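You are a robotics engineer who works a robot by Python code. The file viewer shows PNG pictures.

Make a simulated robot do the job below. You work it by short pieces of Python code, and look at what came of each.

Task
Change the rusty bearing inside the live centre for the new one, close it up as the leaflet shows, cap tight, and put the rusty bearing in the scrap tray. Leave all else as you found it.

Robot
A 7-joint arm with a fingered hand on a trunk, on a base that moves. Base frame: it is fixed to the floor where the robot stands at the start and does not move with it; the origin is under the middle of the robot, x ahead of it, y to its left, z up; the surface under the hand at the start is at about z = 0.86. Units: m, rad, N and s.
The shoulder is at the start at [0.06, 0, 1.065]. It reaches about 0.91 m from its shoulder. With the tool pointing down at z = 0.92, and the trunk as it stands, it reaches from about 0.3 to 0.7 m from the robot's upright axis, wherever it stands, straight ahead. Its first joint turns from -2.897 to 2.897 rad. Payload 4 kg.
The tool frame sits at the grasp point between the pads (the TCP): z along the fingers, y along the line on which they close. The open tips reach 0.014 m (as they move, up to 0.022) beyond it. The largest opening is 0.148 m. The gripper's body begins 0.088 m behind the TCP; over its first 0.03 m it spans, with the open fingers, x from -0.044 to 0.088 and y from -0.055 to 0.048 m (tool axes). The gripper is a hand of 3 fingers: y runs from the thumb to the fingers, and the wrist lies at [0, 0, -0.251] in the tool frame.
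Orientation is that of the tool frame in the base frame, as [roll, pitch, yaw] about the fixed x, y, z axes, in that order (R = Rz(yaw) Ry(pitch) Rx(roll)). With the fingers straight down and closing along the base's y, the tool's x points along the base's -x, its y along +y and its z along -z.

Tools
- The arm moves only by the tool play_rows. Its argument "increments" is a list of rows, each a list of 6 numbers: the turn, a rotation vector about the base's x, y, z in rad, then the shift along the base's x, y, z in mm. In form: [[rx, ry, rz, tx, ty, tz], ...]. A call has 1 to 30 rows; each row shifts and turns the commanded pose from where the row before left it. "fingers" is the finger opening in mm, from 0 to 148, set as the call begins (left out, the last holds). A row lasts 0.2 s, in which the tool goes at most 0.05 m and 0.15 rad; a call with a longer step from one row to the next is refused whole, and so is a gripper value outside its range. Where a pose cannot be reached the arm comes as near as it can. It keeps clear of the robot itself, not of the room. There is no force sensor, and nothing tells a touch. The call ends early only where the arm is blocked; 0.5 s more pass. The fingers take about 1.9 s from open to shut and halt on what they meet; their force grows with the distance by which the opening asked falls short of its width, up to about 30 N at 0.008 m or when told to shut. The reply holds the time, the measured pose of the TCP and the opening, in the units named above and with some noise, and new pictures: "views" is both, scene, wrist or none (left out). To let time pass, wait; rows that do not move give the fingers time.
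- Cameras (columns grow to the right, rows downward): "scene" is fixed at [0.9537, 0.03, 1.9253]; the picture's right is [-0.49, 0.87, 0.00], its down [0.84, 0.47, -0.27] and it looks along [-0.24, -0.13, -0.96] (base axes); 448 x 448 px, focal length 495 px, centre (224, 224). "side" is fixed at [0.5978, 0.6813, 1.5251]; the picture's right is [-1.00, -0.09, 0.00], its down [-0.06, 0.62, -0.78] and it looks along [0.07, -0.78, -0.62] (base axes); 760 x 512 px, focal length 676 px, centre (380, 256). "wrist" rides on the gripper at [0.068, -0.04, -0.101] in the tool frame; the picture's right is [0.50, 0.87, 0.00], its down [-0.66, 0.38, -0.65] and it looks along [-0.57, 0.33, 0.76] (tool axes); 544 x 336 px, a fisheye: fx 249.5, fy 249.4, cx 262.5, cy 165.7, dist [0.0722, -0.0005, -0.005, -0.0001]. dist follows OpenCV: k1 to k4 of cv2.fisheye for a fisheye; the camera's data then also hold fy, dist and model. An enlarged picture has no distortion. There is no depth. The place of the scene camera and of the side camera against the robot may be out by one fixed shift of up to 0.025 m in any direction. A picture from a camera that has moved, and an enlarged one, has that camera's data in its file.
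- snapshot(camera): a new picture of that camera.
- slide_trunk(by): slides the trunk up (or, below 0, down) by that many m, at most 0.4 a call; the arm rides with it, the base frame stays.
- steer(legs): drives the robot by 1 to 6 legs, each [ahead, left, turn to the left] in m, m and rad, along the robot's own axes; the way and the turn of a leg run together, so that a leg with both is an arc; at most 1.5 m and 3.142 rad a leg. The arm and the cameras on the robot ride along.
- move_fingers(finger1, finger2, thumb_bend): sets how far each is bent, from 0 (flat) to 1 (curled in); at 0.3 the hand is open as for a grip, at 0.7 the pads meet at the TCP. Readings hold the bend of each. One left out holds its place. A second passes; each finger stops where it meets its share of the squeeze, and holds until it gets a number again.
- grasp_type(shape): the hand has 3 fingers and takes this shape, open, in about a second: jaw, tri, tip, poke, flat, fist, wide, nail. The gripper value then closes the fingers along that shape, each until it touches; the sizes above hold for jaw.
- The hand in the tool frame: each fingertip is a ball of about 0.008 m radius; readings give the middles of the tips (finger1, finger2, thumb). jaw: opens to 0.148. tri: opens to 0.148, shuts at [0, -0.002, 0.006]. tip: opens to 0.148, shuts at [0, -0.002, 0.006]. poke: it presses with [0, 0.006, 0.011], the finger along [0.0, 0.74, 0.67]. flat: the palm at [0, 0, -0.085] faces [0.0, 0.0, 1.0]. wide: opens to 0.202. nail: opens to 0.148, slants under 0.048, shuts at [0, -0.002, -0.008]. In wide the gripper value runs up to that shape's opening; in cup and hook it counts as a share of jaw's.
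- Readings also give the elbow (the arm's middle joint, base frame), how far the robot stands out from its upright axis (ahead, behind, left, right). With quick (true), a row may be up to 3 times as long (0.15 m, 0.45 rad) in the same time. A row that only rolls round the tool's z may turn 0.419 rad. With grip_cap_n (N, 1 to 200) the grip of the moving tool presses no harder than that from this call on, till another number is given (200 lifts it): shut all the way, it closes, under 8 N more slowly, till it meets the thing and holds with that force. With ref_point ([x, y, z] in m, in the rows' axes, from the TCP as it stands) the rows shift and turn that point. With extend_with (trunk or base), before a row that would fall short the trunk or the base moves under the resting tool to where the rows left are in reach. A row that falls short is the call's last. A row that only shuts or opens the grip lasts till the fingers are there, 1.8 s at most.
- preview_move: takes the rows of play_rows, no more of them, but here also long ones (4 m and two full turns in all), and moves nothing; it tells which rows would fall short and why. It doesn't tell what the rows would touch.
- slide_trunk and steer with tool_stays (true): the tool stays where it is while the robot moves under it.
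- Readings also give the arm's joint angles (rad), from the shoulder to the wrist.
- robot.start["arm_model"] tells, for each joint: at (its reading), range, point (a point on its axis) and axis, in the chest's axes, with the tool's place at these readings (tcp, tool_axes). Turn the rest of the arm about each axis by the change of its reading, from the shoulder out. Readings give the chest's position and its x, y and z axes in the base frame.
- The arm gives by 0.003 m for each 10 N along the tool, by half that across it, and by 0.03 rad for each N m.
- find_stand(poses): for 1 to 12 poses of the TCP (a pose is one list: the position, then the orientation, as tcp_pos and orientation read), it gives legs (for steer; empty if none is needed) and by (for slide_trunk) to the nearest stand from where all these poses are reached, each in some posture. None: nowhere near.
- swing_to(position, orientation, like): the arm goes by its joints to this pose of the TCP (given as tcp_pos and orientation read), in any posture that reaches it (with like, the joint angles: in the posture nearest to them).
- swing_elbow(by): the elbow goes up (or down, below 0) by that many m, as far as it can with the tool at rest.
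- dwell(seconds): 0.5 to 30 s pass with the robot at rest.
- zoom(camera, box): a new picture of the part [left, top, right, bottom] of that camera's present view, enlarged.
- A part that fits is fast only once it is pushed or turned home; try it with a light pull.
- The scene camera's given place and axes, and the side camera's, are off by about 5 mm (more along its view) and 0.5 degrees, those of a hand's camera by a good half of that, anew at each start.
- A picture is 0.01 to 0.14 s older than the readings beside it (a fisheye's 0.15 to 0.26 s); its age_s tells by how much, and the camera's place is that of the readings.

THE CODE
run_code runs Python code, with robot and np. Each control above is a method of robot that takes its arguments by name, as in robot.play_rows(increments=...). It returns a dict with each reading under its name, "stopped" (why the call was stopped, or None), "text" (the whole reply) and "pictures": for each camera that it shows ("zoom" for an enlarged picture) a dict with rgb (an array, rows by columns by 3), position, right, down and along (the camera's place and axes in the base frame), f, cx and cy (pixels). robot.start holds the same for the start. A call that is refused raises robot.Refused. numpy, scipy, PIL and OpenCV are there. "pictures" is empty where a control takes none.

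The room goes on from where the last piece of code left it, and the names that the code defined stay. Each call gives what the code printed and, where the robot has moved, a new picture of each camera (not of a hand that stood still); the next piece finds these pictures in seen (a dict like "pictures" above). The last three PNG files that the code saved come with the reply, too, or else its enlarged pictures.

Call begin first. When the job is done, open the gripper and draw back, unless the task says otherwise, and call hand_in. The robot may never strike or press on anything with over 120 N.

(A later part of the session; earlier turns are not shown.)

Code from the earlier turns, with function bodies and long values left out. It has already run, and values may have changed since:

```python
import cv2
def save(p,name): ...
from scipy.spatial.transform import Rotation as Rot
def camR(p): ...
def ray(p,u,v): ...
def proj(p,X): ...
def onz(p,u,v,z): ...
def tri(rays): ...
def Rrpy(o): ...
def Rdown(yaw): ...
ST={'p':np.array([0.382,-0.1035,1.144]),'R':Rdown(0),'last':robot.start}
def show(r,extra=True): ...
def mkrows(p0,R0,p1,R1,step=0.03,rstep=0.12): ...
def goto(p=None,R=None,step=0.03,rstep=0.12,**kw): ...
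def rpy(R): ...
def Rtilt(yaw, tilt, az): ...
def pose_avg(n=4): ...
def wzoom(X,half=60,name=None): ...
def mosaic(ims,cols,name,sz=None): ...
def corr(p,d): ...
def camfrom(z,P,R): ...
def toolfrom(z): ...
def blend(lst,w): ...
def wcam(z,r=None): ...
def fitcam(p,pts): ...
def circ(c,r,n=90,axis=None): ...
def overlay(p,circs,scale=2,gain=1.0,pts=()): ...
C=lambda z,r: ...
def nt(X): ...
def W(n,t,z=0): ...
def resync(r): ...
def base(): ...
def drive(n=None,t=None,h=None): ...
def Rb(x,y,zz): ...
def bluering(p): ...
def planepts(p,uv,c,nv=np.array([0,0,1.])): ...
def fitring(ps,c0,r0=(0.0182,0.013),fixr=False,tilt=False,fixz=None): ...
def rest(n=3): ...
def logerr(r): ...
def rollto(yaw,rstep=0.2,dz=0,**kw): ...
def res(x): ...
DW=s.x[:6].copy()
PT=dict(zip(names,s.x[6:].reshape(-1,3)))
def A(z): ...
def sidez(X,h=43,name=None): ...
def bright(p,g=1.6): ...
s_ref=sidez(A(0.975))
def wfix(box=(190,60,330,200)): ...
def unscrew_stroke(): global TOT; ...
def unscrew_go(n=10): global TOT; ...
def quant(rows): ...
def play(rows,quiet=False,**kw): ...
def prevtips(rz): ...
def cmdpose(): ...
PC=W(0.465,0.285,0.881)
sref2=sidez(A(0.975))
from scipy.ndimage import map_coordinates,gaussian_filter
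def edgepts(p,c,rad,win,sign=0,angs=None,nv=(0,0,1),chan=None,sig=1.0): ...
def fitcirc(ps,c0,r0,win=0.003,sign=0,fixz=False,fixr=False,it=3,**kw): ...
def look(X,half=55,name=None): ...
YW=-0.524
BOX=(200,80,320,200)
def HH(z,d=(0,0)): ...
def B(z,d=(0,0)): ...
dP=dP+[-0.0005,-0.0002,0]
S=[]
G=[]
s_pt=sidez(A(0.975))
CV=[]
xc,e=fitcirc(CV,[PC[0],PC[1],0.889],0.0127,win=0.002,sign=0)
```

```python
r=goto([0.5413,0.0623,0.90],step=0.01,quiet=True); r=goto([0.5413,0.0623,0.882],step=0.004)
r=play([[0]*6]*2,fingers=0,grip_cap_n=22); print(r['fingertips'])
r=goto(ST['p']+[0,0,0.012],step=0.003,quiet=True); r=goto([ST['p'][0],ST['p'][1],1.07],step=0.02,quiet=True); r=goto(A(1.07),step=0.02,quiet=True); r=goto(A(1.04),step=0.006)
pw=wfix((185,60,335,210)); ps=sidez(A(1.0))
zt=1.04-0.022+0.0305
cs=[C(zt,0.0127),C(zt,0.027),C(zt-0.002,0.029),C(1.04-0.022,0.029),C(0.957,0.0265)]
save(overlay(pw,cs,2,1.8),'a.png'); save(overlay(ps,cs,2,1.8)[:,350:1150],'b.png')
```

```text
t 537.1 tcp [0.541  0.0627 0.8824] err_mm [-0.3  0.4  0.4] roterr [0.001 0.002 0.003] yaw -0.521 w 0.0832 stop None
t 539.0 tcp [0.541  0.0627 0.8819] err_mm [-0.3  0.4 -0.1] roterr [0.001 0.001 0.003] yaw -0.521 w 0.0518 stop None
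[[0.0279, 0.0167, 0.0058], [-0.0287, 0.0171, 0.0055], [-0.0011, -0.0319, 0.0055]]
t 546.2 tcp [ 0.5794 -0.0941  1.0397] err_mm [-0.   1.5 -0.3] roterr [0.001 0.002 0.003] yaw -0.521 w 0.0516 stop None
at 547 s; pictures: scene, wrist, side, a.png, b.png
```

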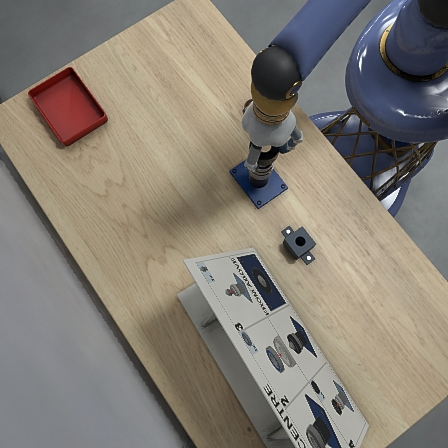

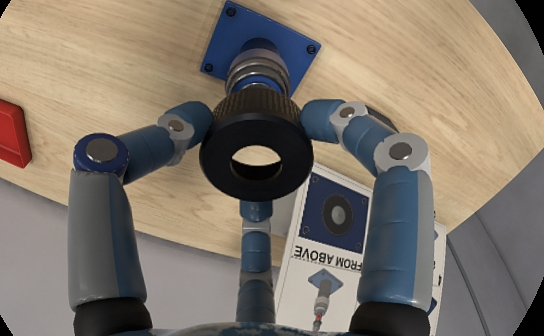

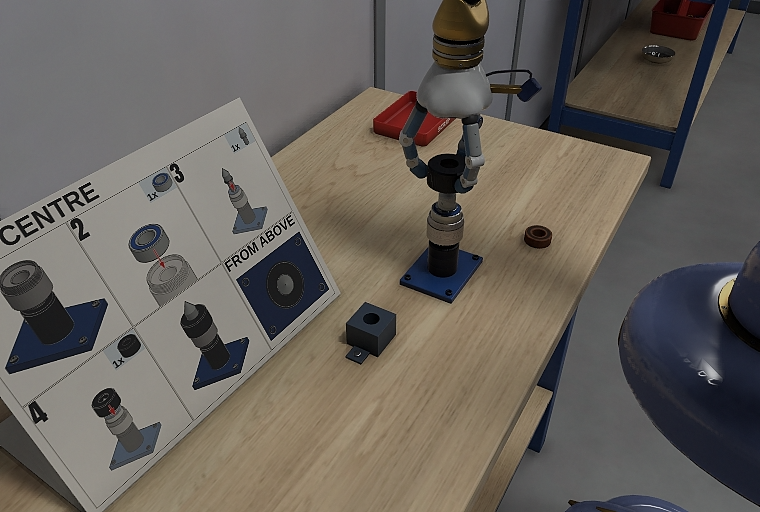

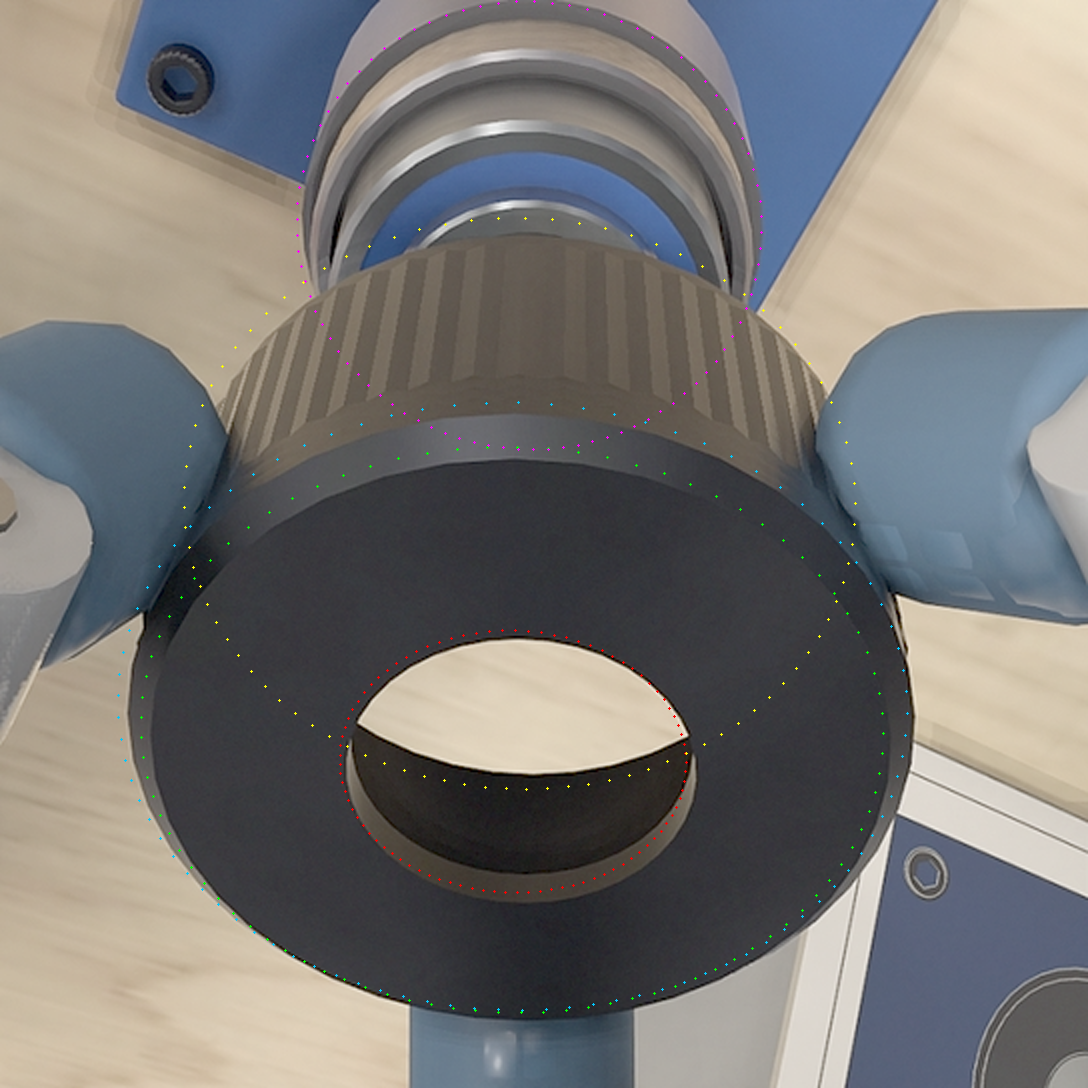

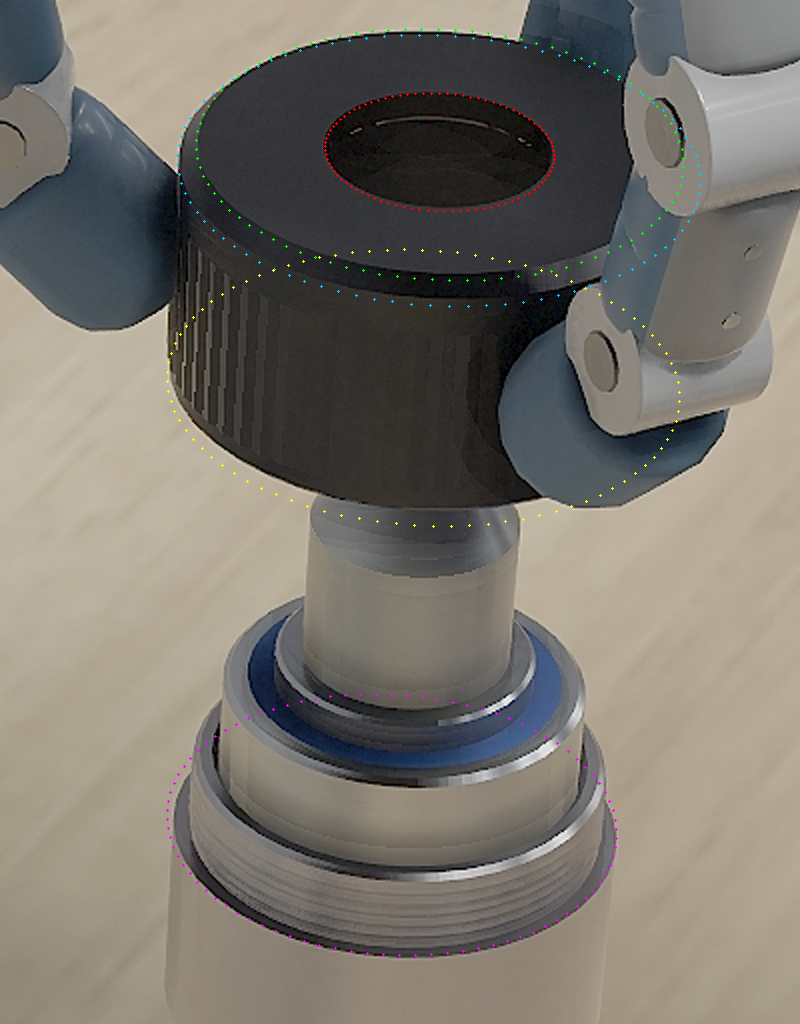

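```python
dC=np.array([0,-0.0002,0]); BOX3=(185,60,335,210)
S=[];G=[]
for z,st in [(1.0,0.003),(0.991,0.0012),(0.986,0.0008),(0.983,0.0007)]:
    r=goto(A(z)+dC,step=st,quiet=True); g=wfix(BOX3); r=ST['last']; show(r,False); G.append(g); S.append(sidez(A(0.975)))
    if r['tcp_pos'][2]-z>0.003: break
mosaic([bright(s,1.6) for s in G],2,'a.png'); mosaic([bright(s)[:,190:570] for s in S],4,'b.png')
```

```text
t 550.8 tcp [ 0.5795 -0.0957  1.001 ] err_mm [0.1 0.1 1. ] roterr [0.001 0.001 0.003] yaw -0.521 w 0.0517 stop None
t 553.4 tcp [ 0.5805 -0.0959  0.9916] err_mm [ 1.1 -0.1  0.6] roterr [0.001 0.001 0.003] yaw -0.521 w 0.0517 stop None
t 555.6 tcp [ 0.5786 -0.0968  0.9857] err_mm [-0.8 -1.  -0.3] roterr [0.001 0.001 0.003] yaw -0.521 w 0.0517 stop None
t 557.4 tcp [ 0.5796 -0.0957  0.9839] err_mm [0.2 0.1 0.9] roterr [-0.001  0.002  0.003] yaw -0.521 w 0.0517 stop None
at 557 s; pictures: scene, wrist, side, a.png, b.png
```

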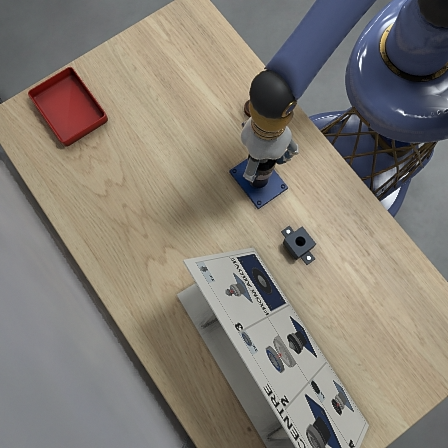

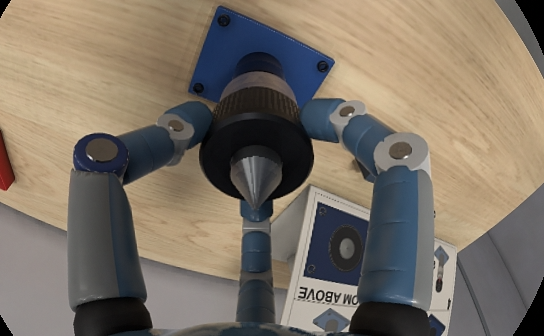

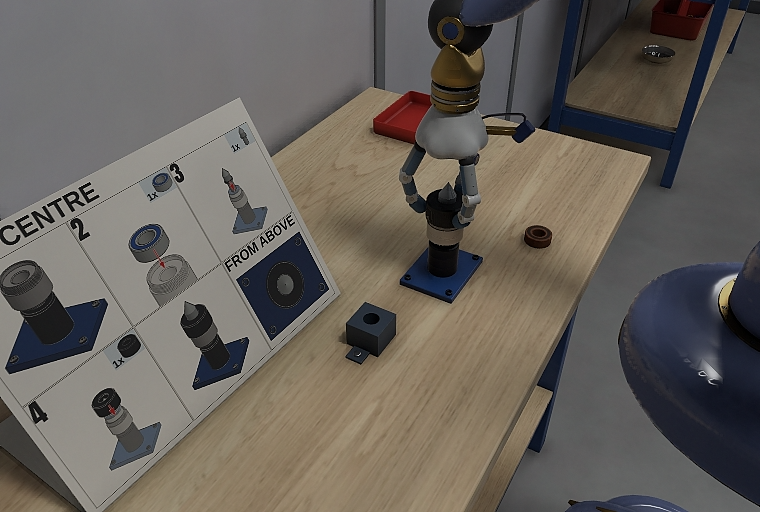

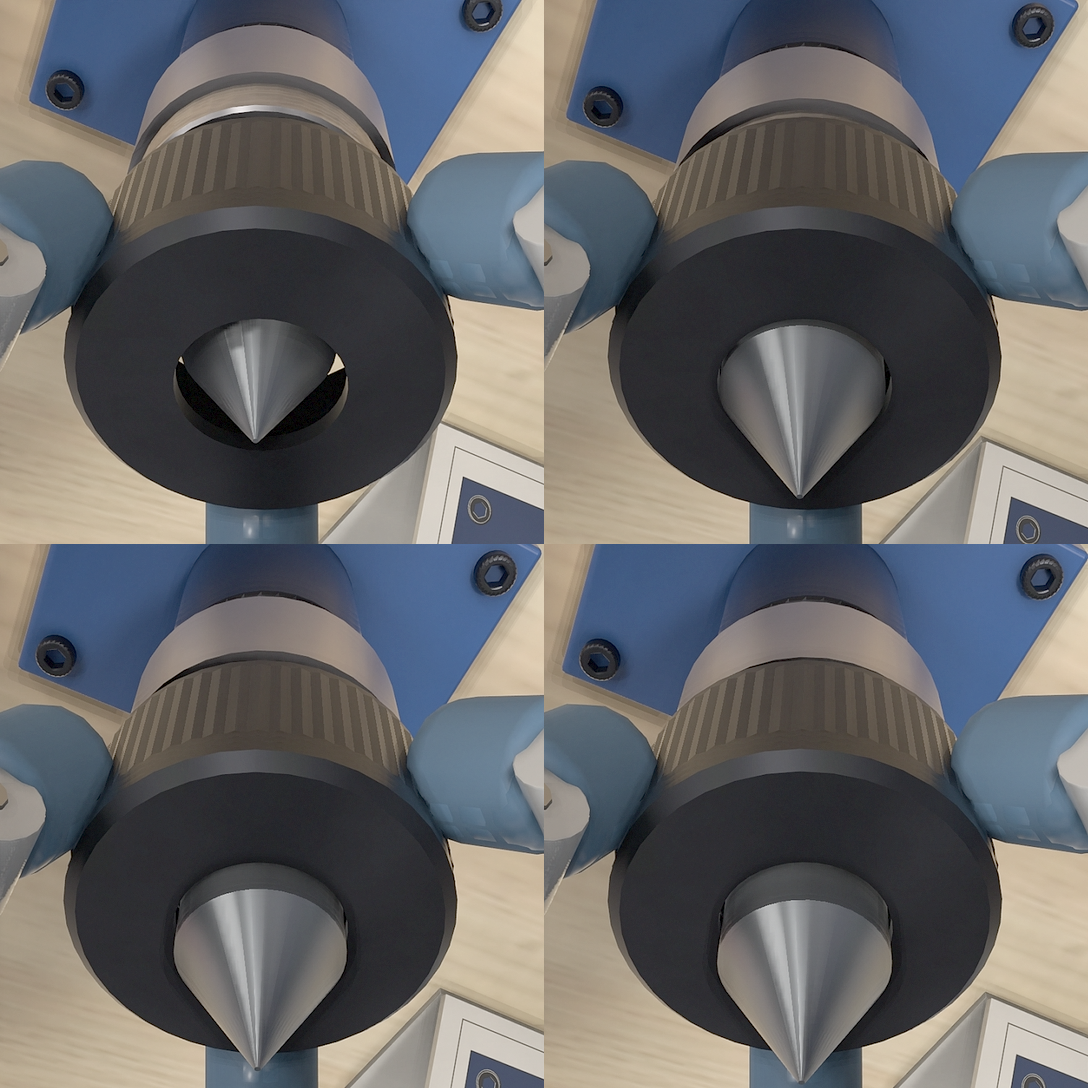

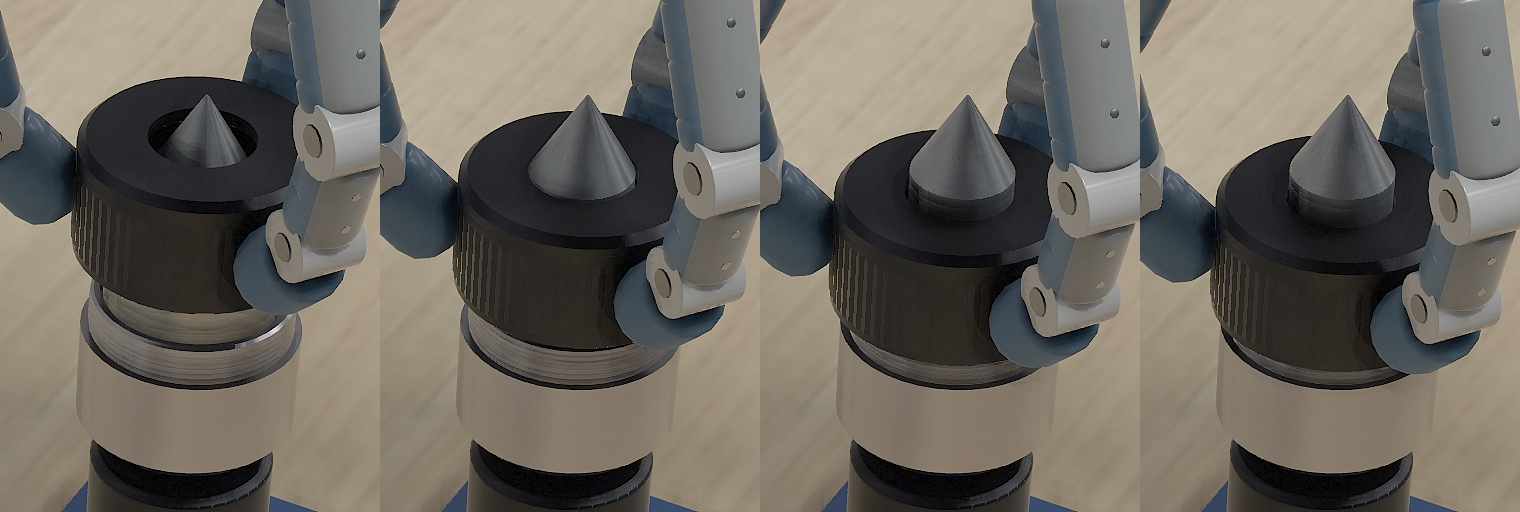

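```python
r=goto(A(0.982)+dC,step=0.0007,quiet=True)
TIN=0
while ST['yaw']>-4.65:
    y=max(ST['yaw']-0.6,-4.7); d=ST['yaw']-y
    r=rollto(y,rstep=0.1,dz=-0.00024*d,quiet=True); TIN+=d; print(round(TIN,2),end=' '); show(r,False)
    if r['stopped']: break
rest(); sA=sidez(A(0.975))
r=goto(ST['p']+[0,0,0.005],step=0.001); rest(); sB=sidez(A(0.975))
r=goto(ST['p']-[0,0,0.003],step=0.001)
mosaic([bright(s)[:,190:570] for s in [s_ref,S[-1],sA,sB]],4,'b.png')
```

```text
0.6 t 559.5 tcp [ 0.5792 -0.0957  0.9835] err_mm [-0.2  0.1  1.6] roterr [-0.002  0.003  0.006] yaw -1.118 w 0.0517 stop None
1.2 t 561.0 tcp [ 0.5792 -0.0947  0.9825] err_mm [-0.2  1.1  0.7] roterr [-0.001 -0.001  0.002] yaw -1.722 w 0.0518 stop None
1.8 t 562.6 tcp [ 0.5794 -0.0945  0.9823] err_mm [-0.   1.3  0.6] roterr [-0.003  0.    -0.001] yaw -2.325 w 0.052 stop None
2.4 t 564.1 tcp [ 0.5797 -0.0943  0.9822] err_mm [0.3 1.5 0.6] roterr [-0.004  0.002 -0.001] yaw -2.925 w 0.052 stop None
3.0 t 565.6 tcp [ 0.5801 -0.0958  0.9841] err_mm [ 0.7 -0.   2.6] roterr [ 0.    -0.003  0.001] yaw 2.761 w 0.0519 stop None
3.6 t 567.2 tcp [ 0.5803 -0.0959  0.984 ] err_mm [ 0.9 -0.1  2.6] roterr [ 0.003 -0.002  0.   ] yaw 2.16 w 0.0519 stop None
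4.18 t 568.6 tcp [ 0.5805 -0.0962  0.9839] err_mm [ 1.1 -0.4  2.6] roterr [-0.001 -0.001  0.005] yaw 1.589 w 0.0519 stop None
t 570.7 tcp [ 0.5806 -0.096   0.9831] err_mm [ 1.2 -0.2 -3.2] roterr [0.002 0.002 0.002] yaw 1.586 w 0.052 stop None
t 572.2 tcp [ 0.5807 -0.0961  0.9827] err_mm [ 1.3 -0.3 -0.6] roterr [-0.     0.001  0.002] yaw 1.586 w 0.0515 stop None
at 572 s; pictures: scene, wrist, side, b.png
```

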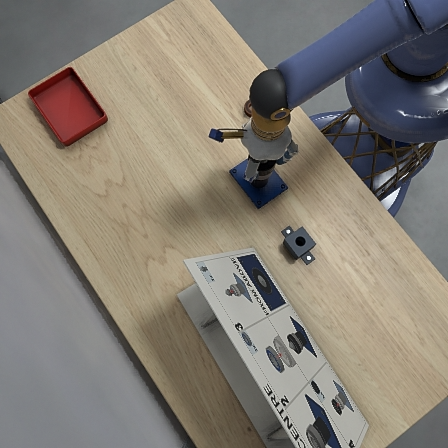

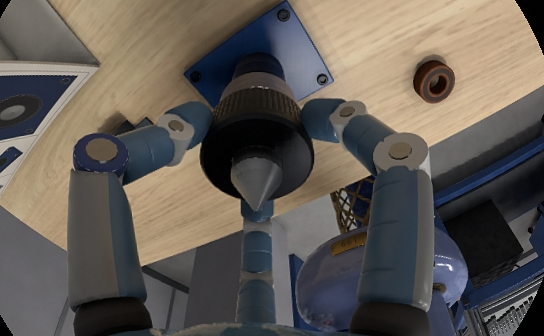

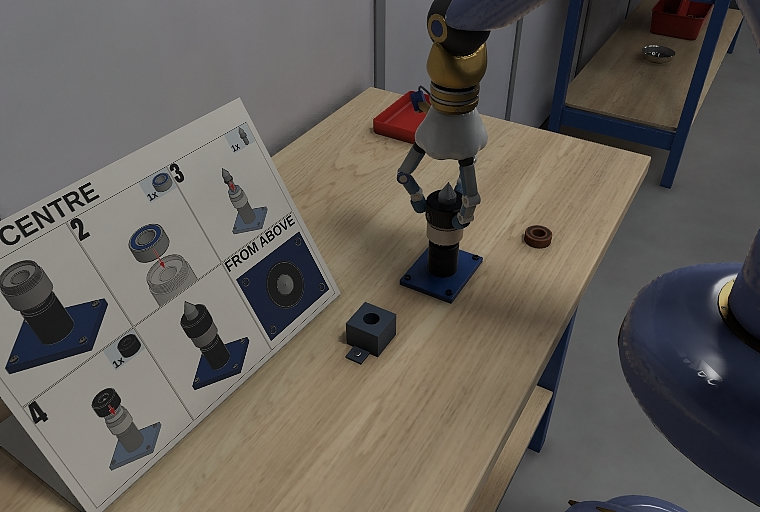

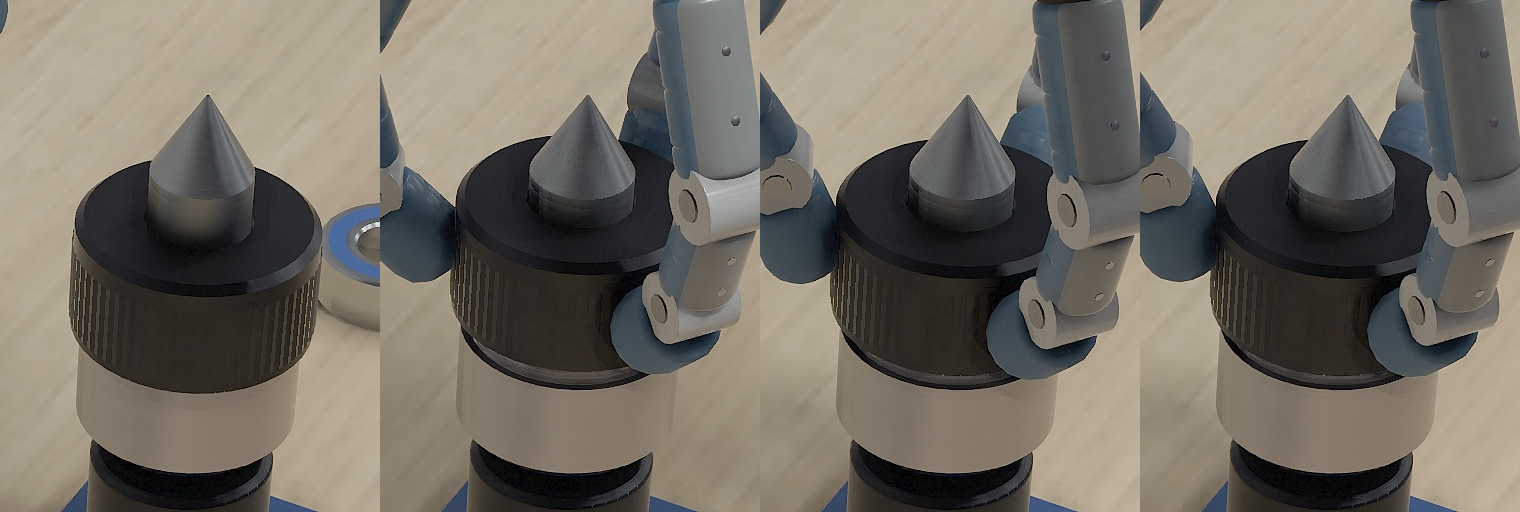

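```python
def screw_stroke(upto=-4.7,seg=0.65,verbose=True):
    global TIN
    play([[0]*6]*2,fingers=76,quiet=True)
    rollto(0.5,rstep=0.3,quiet=True)
    zg=0.979+max(0,25.1-TIN)*0.00024
    goto(A(zg),quiet=True)
    play([[0]*6]*2,fingers=0,grip_cap_n=200,quiet=True)
    goto(A(zg-0.0007),quiet=True)
    lag=[]
    while ST['yaw']>upto+0.01:
        y=max(ST['yaw']-seg,upto); d=ST['yaw']-y
        r=rollto(y,rstep=0.11,dz=-0.00024*d,quiet=True); TIN+=d
        l=Rot.from_matrix(Rrpy(r['orientation'])@ST['R'].T).as_rotvec()[2]; lag.append((round(TIN,2),round(float(l),3),round((r['tcp_pos'][2]-ST['p'][2])*1e3,1)))
        if r['stopped'] or l>0.02: print(lag); return True
    print(lag); return False
S=[]
for k in range(3):
    hit=screw_stroke(); rest(); S.append(sidez(A(0.975)))
    if hit: break
mosaic([bright(s)[:,190:570] for s in [s_ref]+S],4,'b.png')
```

```text
[(4.83, 0.001, np.float64(-0.5)), (5.48, 0.001, np.float64(0.3)), (6.13, 0.003, np.float64(0.3)), (6.78, -0.003, np.float64(0.3)), (7.43, -0.001, np.float64(0.4)), (8.08, -0.003, np.float64(0.4)), (8.73, 0.002, np.float64(0.4)), (9.38, -0.005, np.float64(0.4))]
[(10.03, 0.0, np.float64(-0.6)), (10.68, 0.002, np.float64(-0.6)), (11.33, 0.0, np.float64(-0.3)), (11.98, -0.002, np.float64(-0.2)), (12.63, -0.004, np.float64(1.8)), (13.28, 0.0, np.float64(1.9)), (13.93, 0.001, np.float64(0.8)), (14.58, -0.002, np.float64(0.8))]
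[(15.23, -0.005, np.float64(-1.0)), (15.88, 0.0, np.float64(-1.0)), (16.53, -0.002, np.float64(-0.1)), (17.18, -0.007, np.float64(-0.0)), (17.83, -0.002, np.float64(0.1)), (18.48, -0.01, np.float64(-1.5)), (19.13, -0.004, np.float64(-1.5)), (19.78, -0.01, np.float64(-1.4))]
at 637 s; pictures: scene, wrist, side, b.png
```

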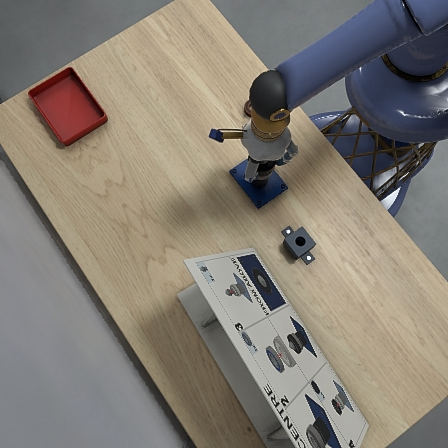

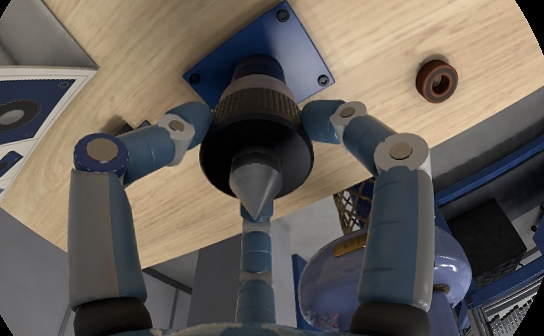

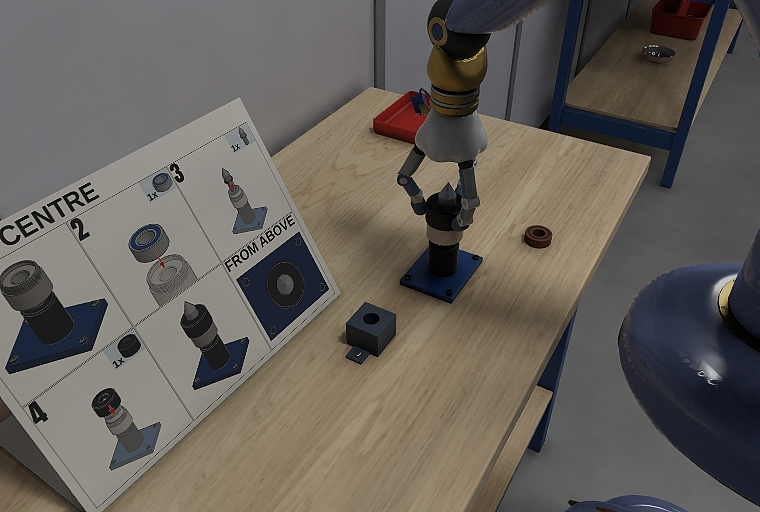

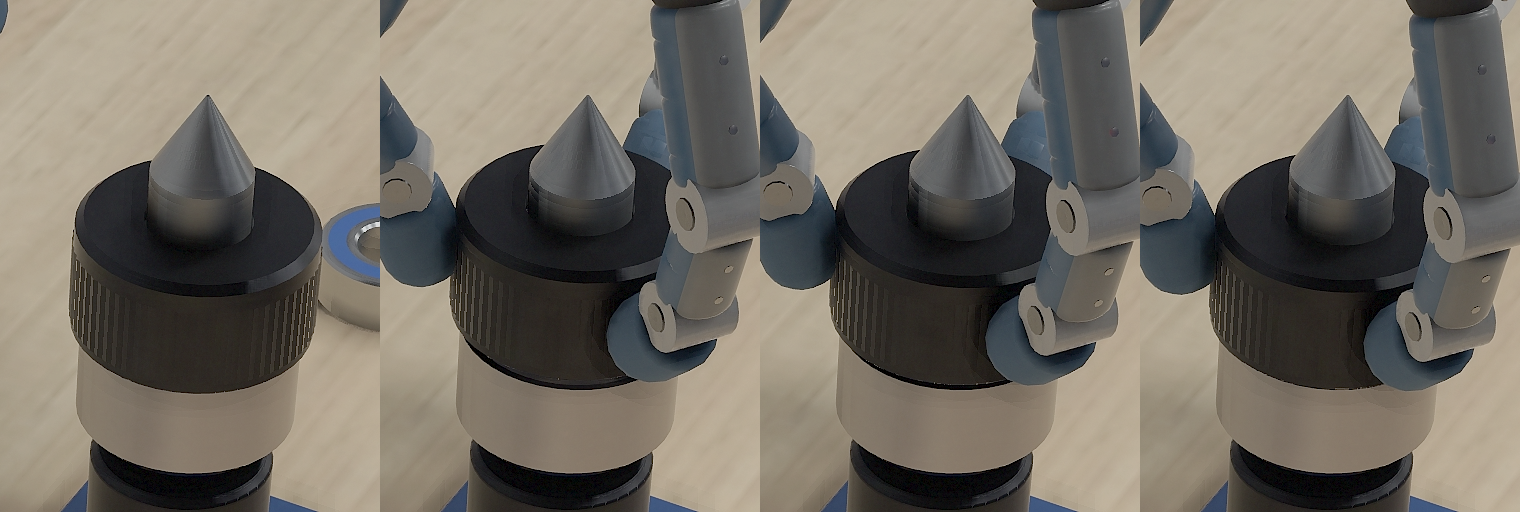

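```python
hit=screw_stroke(upto=-3.0,seg=0.5); print(hit,TIN)
play([[0]*6]*2,fingers=76,quiet=True); rollto(0.3,rstep=0.3,quiet=True); goto(A(0.9793),quiet=True)
play([[0]*6]*2,fingers=0,grip_cap_n=200,quiet=True)
def knurl(p):
    # phase of the knurl in the hand's frame
    c=corr(camfrom(p,np.zeros(3),Rdown(0)),DW)
    a=np.radians(210)+np.linspace(-0.75,0.75,600)
    g=gaussian_filter(p['rgb'].astype(float).mean(2),0.7); prof=0
    for z in np.linspace(-0.014,-0.002,7):
        uv=proj(c,np.c_[0.0287*np.cos(a),0.0287*np.sin(a),z+0*a]); prof=prof+map_coordinates(g,[uv[:,1],uv[:,0]],order=1)
    prof=prof-gaussian_filter(prof,25)
    F=[np.sum(prof*np.hanning(600)*np.exp(-1j*n*a)) for n in range(40,100)]
    n=int(np.argmax(np.abs(F)))+40
    return prof,a,n
KB=(205,70,315,180)
K=[wfix(KB)]; print(knurl(K[0])[2])
NK=knurl(K[0])[2]
def kphase(p):
    prof,a,n=knurl(p); return np.angle(np.sum(prof*np.hanning(600)*np.exp(-1j*NK*(a-np.radians(210)))))/NK
print(kphase(K[0]))
def tighten(n,d=0.15):
    global TIN
    for i in range(n):
        r=rollto(ST['yaw']-d,rstep=0.04,dz=0,quiet=True); TIN+=d; K.append(wfix(KB)); r=ST['last']
        l=Rot.from_matrix(Rrpy(r['orientation'])@ST['R'].T).as_rotvec()[2]
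        print(round(TIN,2),'lag',round(l,3),'q7',r['joint angles'][6],'phase',round(kphase(K[-1]),4),r['width'],r['stopped'])
        if l>0.02 or r['stopped']: break
tighten(14)
rest(); mosaic([bright(s)[:,190:570] for s in [s_ref,sidez(A(0.975))]],2,'b.png'); mosaic([bright(k)[60:260] for k in K[-4:]],1,'a.png')
```

```text
[(20.28, -0.005, np.float64(0.6)), (20.78, -0.005, np.float64(0.6)), (21.28, -0.007, np.float64(0.6)), (21.78, -0.007, np.float64(0.6)), (22.28, -0.002, np.float64(-0.3)), (22.78, -0.005, np.float64(-0.3)), (23.28, -0.004, np.float64(-0.3))]
False 23.276000000000003
57
0.02194265855137638
23.43 lag 0.001 q7 -1.962 phase 0.013 0.0522 None
23.58 lag -0.002 q7 -1.824 phase 0.0112 0.0522 None
23.73 lag -0.002 q7 -1.691 phase 0.021 0.0521 None
23.88 lag 0.0 q7 -1.56 phase 0.0269 0.0521 None
24.03 lag 0.003 q7 -1.426 phase 0.0308 0.0521 None
24.18 lag -0.003 q7 -1.288 phase 0.0328 0.0521 None
24.33 lag -0.003 q7 -1.155 phase 0.0341 0.0521 None
24.48 lag 0.001 q7 -1.021 phase 0.0374 0.0521 None
24.63 lag -0.006 q7 -0.883 phase 0.0446 0.0521 None
24.78 lag 0.0 q7 -0.75 phase 0.0432 0.0521 None
24.93 lag 0.002 q7 -0.62 phase 0.0281 0.0521 None
25.08 lag 0.007 q7 -0.487 phase 0.0155 0.0519 None
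25.23 lag 0.022 q7 -0.365 phase -0.0402 0.0517 None
at 686 s; pictures: scene, wrist, side, b.png, a.png
```

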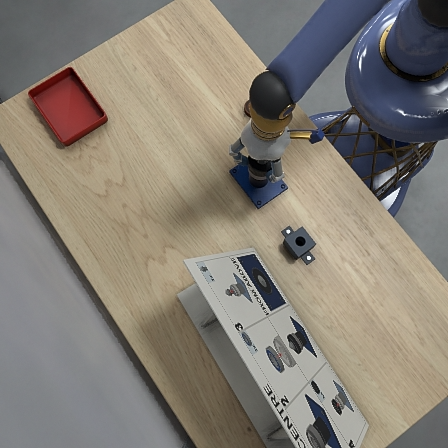

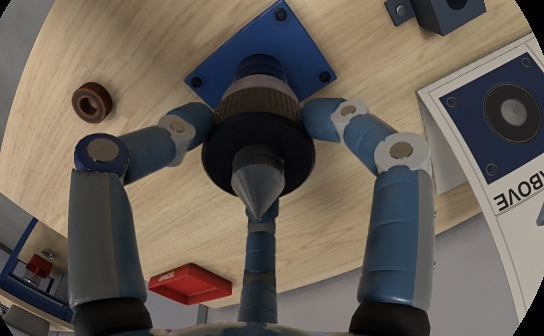

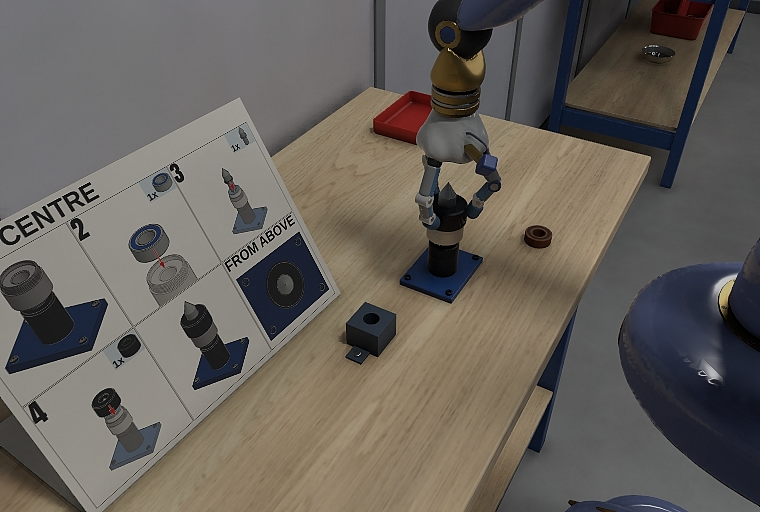

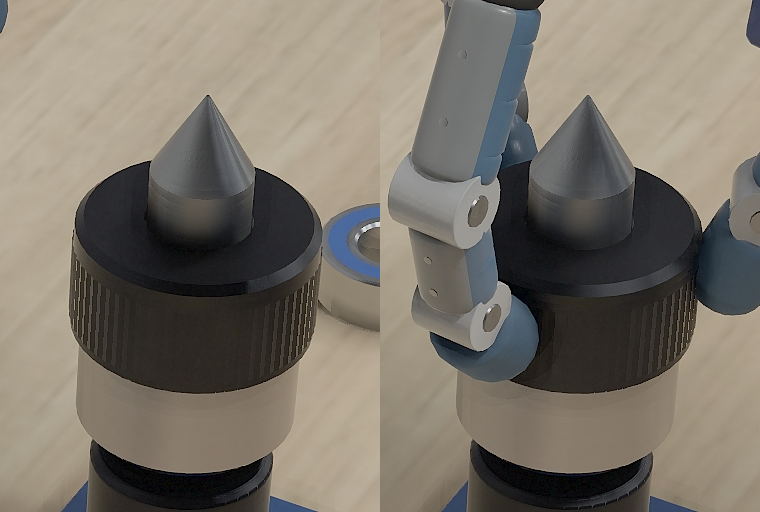

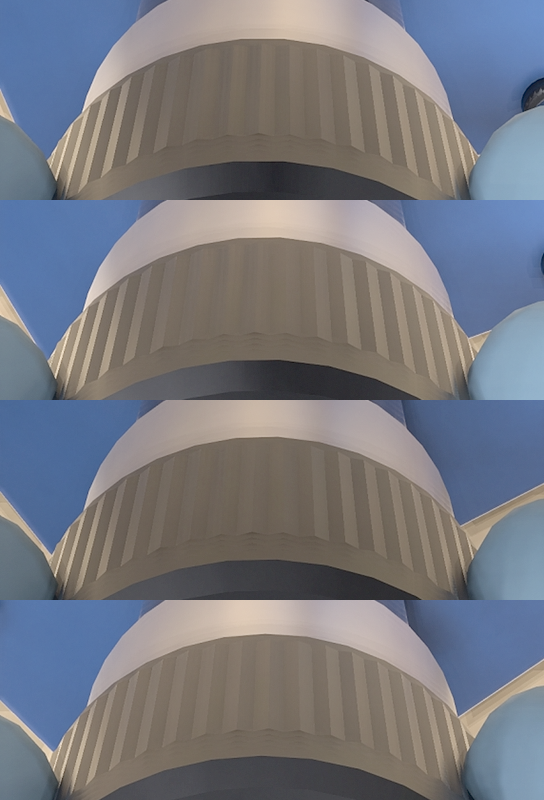

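```python
SS=[sidez(A(0.972),h=43)]
for i in range(8):
    r=rollto(ST['yaw']-0.035,rstep=0.02,quiet=True); TIN+=0.035; K.append(wfix(KB)); r=ST['last']; SS.append(sidez(A(0.972),h=43))
    l=Rot.from_matrix(Rrpy(r['orientation'])@ST['R'].T).as_rotvec()[2]
    print(round(TIN,3),'lag',round(l,3),'q7',r['joint angles'][6],'phase',round(kphase(K[-1]),4),r['width'],r['tcp_pos'],r['stopped'])
    if l>0.07 or r['stopped']: break
mosaic([cv2.resize(bright(s,2.0)[300:345,420:520],None,fx=6,fy=2,interpolation=cv2.INTER_CUBIC) for s in SS],1,'a.png')
```

```text
25.261 lag 0.036 q7 -0.351 phase 0.0379 0.0519 [0.5784, -0.096, 0.9787] None
25.296 lag 0.039 q7 -0.318 phase -0.0062 0.0519 [0.5786, -0.0957, 0.9787] None
25.331 lag 0.036 q7 -0.284 phase 0.0259 0.0516 [0.5777, -0.0946, 0.9786] None
25.366 lag -0.004 q7 -0.222 phase 0.0419 0.0514 [0.5819, -0.0975, 0.9795] None
25.401 lag -0.003 q7 -0.195 phase 0.0435 0.0514 [0.5821, -0.0992, 0.9793] None
25.436 lag -0.003 q7 -0.164 phase 0.0272 0.0516 [0.5834, -0.1007, 0.9814] None
25.471 lag 0.004 q7 -0.138 phase 0.0068 0.0516 [0.5827, -0.1004, 0.9798] None
25.506 lag 0.004 q7 -0.113 phase -0.016 0.0518 [0.5821, -0.1005, 0.9793] None
at 697 s; pictures: scene, wrist, side, a.png
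```

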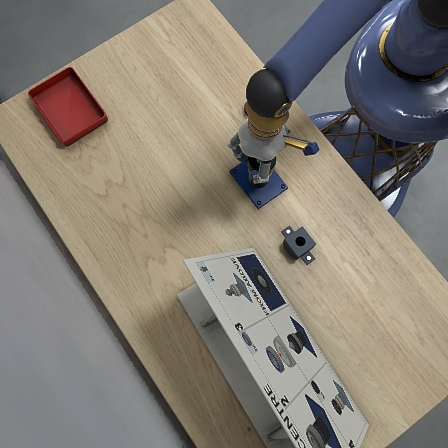

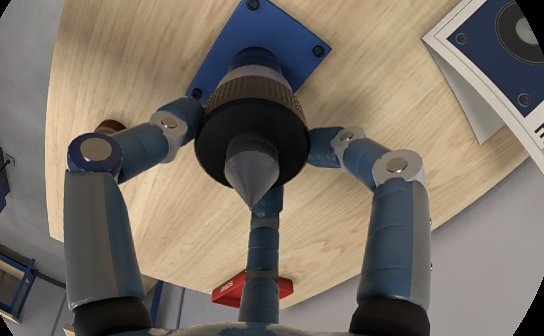

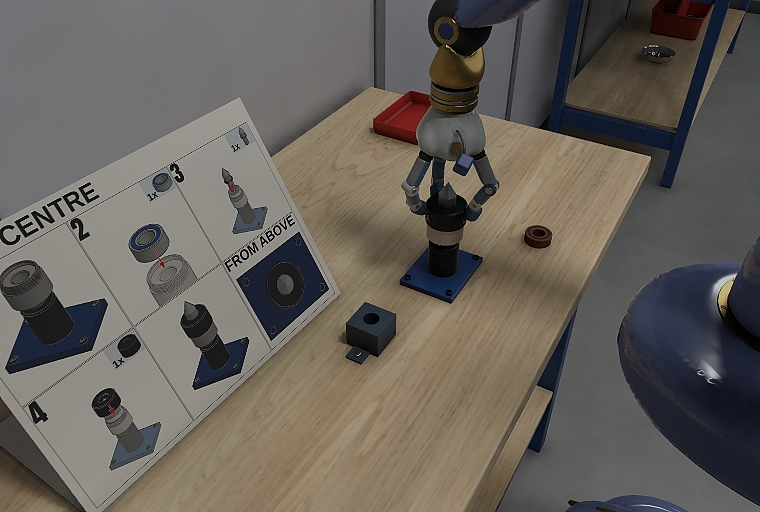

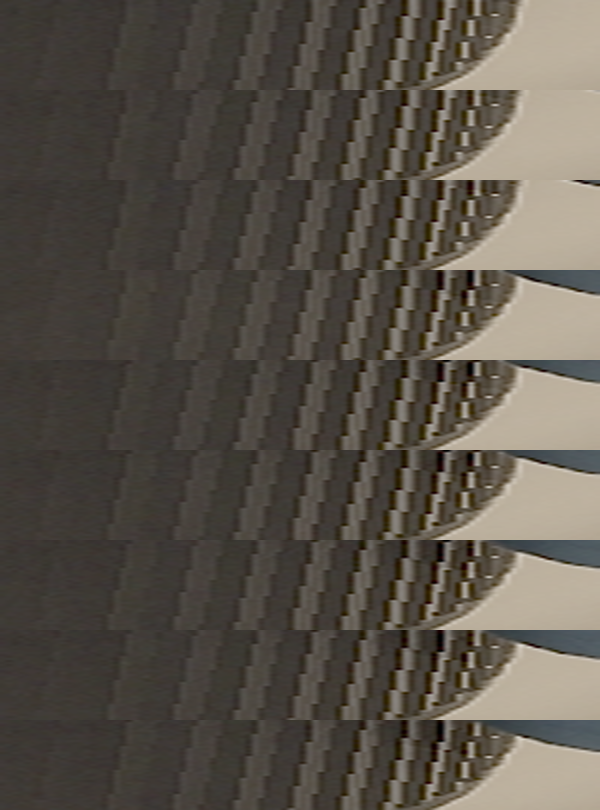

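```python
r=play([[0]*6]*3,fingers=84); r=rest(); show(r); print(r['fingertips'])
r=goto(A(1.07),step=0.01); rollto(YW,quiet=True); rest()
s_fin=sidez(A(0.975)); mosaic([bright(s)[:,190:570] for s in [s_ref,s_fin]],2,'b.png')
p=look(A(0.98),70); save(overlay(p,[C(1.0,0.012),C(0.984,0.029)],1,1.6,pts=[A(1.0202),PT['A'],PT['B'],PT['D']]),'a.png')
save(np.clip(np.abs(s_ref['rgb'].astype(int)-s_fin['rgb'].astype(int))*4,0,255).astype(np.uint8),'c.png')
```

```text
t 699.2 tcp [ 0.5798 -0.0959  0.9804] err_mm [ 0.4 -0.3  1.1] roterr [ 0.004 -0.003 -0.004] yaw -1.934 w 0.0842 stop None
t 700.4 tcp [ 0.5798 -0.0959  0.9803] err_mm [ 0.4 -0.3  1. ] roterr [ 0.004 -0.003 -0.004] yaw -1.934 w 0.0842 stop None
   q [-0.12, 0.426, -0.112, 1.892, 0.068, 0.827, -0.094]
[[0.0428, 0.0261, 0.0045], [-0.0431, 0.0246, 0.0067], [-0.0006, -0.0502, 0.0065]]
t 702.8 tcp [ 0.5787 -0.0941  1.0712] err_mm [-0.7  1.5  1.2] roterr [ 0.004 -0.003 -0.004] yaw -1.934 w 0.0842 stop None
at 706 s; pictures: scene, wrist, side, b.png, a.png, c.png
```

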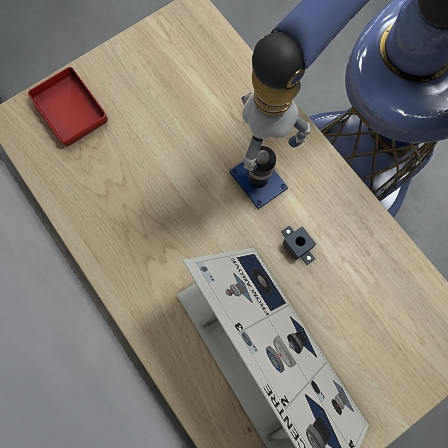

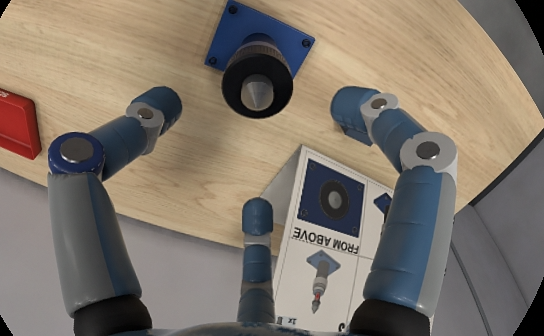

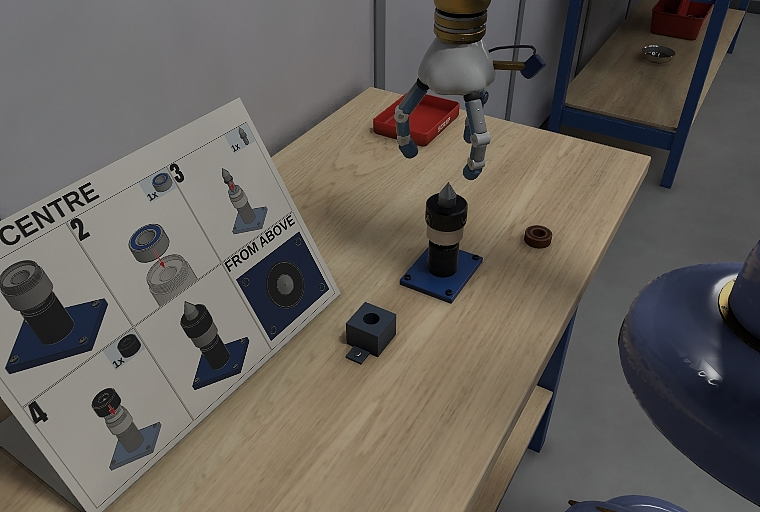

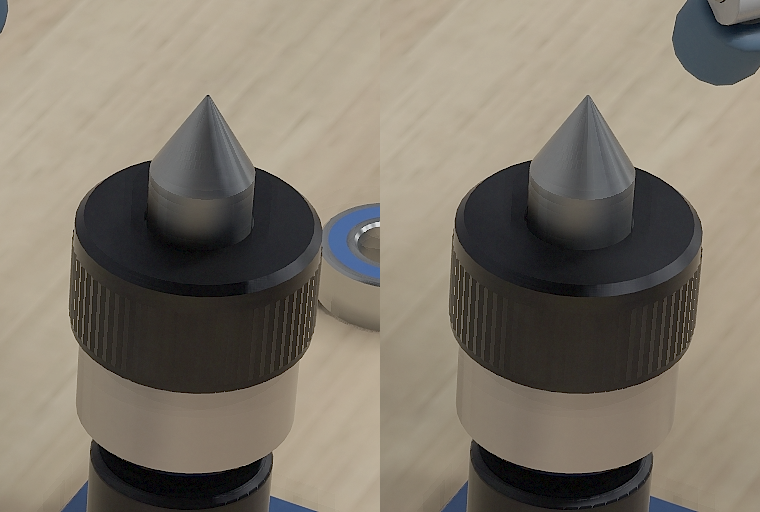

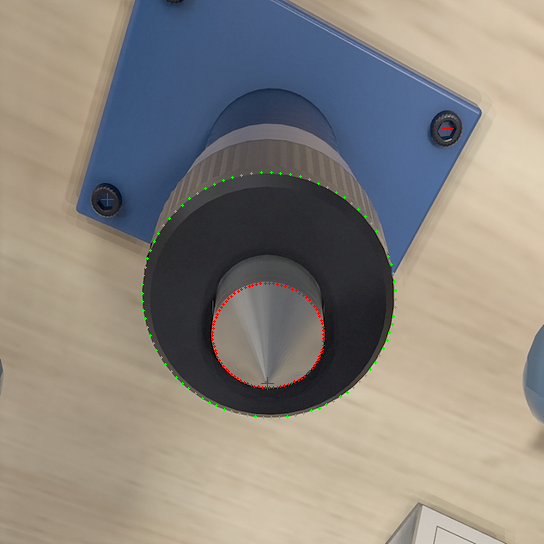

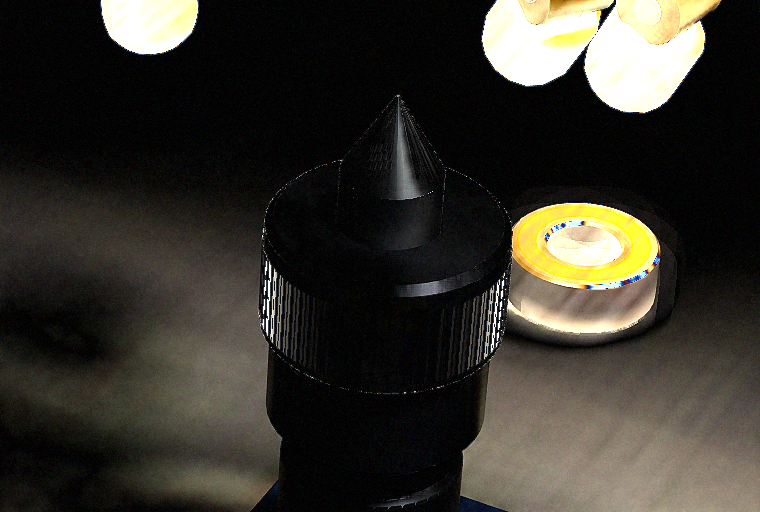

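```python
r=goto(W(0.48,0.06,1.09),step=0.02,fingers=64,quiet=True)
r=drive(0.075,-0.19)
if not r['stopped']: r=drive(0.11,-0.20)
PO=np.array([0.4307,-0.1902,0.877])
ST['yaw']=np.arctan2(-ST['R'][1,0],-ST['R'][0,0])
r=goto([PO[0],PO[1],1.0],Rdown(YW),step=0.025); ST['yaw']=YW
r=goto([PO[0],PO[1],0.92],step=0.02)
p=look(PO,50); xo,e=fitcirc([p['cmd']],PO,0.0184,win=0.004,sign=1,chan=[1,0,0],fixz=True); print(xo,e,p['dbg'])
save(overlay(p['cmd'],[(xo[:3],xo[3])],1,1.3),'a.png')
PTY=W(0.815,-0.243,0.885)
print(robot.preview_move(increments=[[0,0,0]+list((PTY+[0,0,0.05]-ST['p'])*1e3),[0,0,0,0,0,-50]])['text'])
```

```text
t 710.5 base [-0.0171 -0.205  -0.432 ] nt [ 0.071 -0.193] h_rel 0.2 stop None tcp [0.3213, -0.447, 1.0901] [0.48, 0.33, 0.314, 0.325]
t 711.5 base [ 0.016  -0.2273 -0.429 ] nt [ 0.11  -0.199] h_rel 0.4 stop None tcp [0.3526, -0.4705, 1.0903] [0.479, 0.334, 0.314, 0.327]
t 714.6 tcp [ 0.4306 -0.1905  0.9985] err_mm [-0.1 -0.3 -1.5] roterr [-0.001  0.005  0.003] yaw -0.521 w 0.063 stop None
t 715.8 tcp [ 0.4322 -0.1907  0.9191] err_mm [ 1.5 -0.5 -0.9] roterr [-0.     0.007  0.003] yaw -0.521 w 0.063 stop None
[ 0.4302 -0.1894  0.877   0.0185] 0.008978843195755235 [ 1.   1.7 -1.6  1.6 -0.5 -0.8]
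every row is in reach
fingertips at the last pose, as now bent (base frame): [[0.618, -0.531, 0.878], [0.677, -0.564, 0.878], [0.617, -0.599, 0.878]]
at 717 s; pictures: scene, wrist, side, a.png
```

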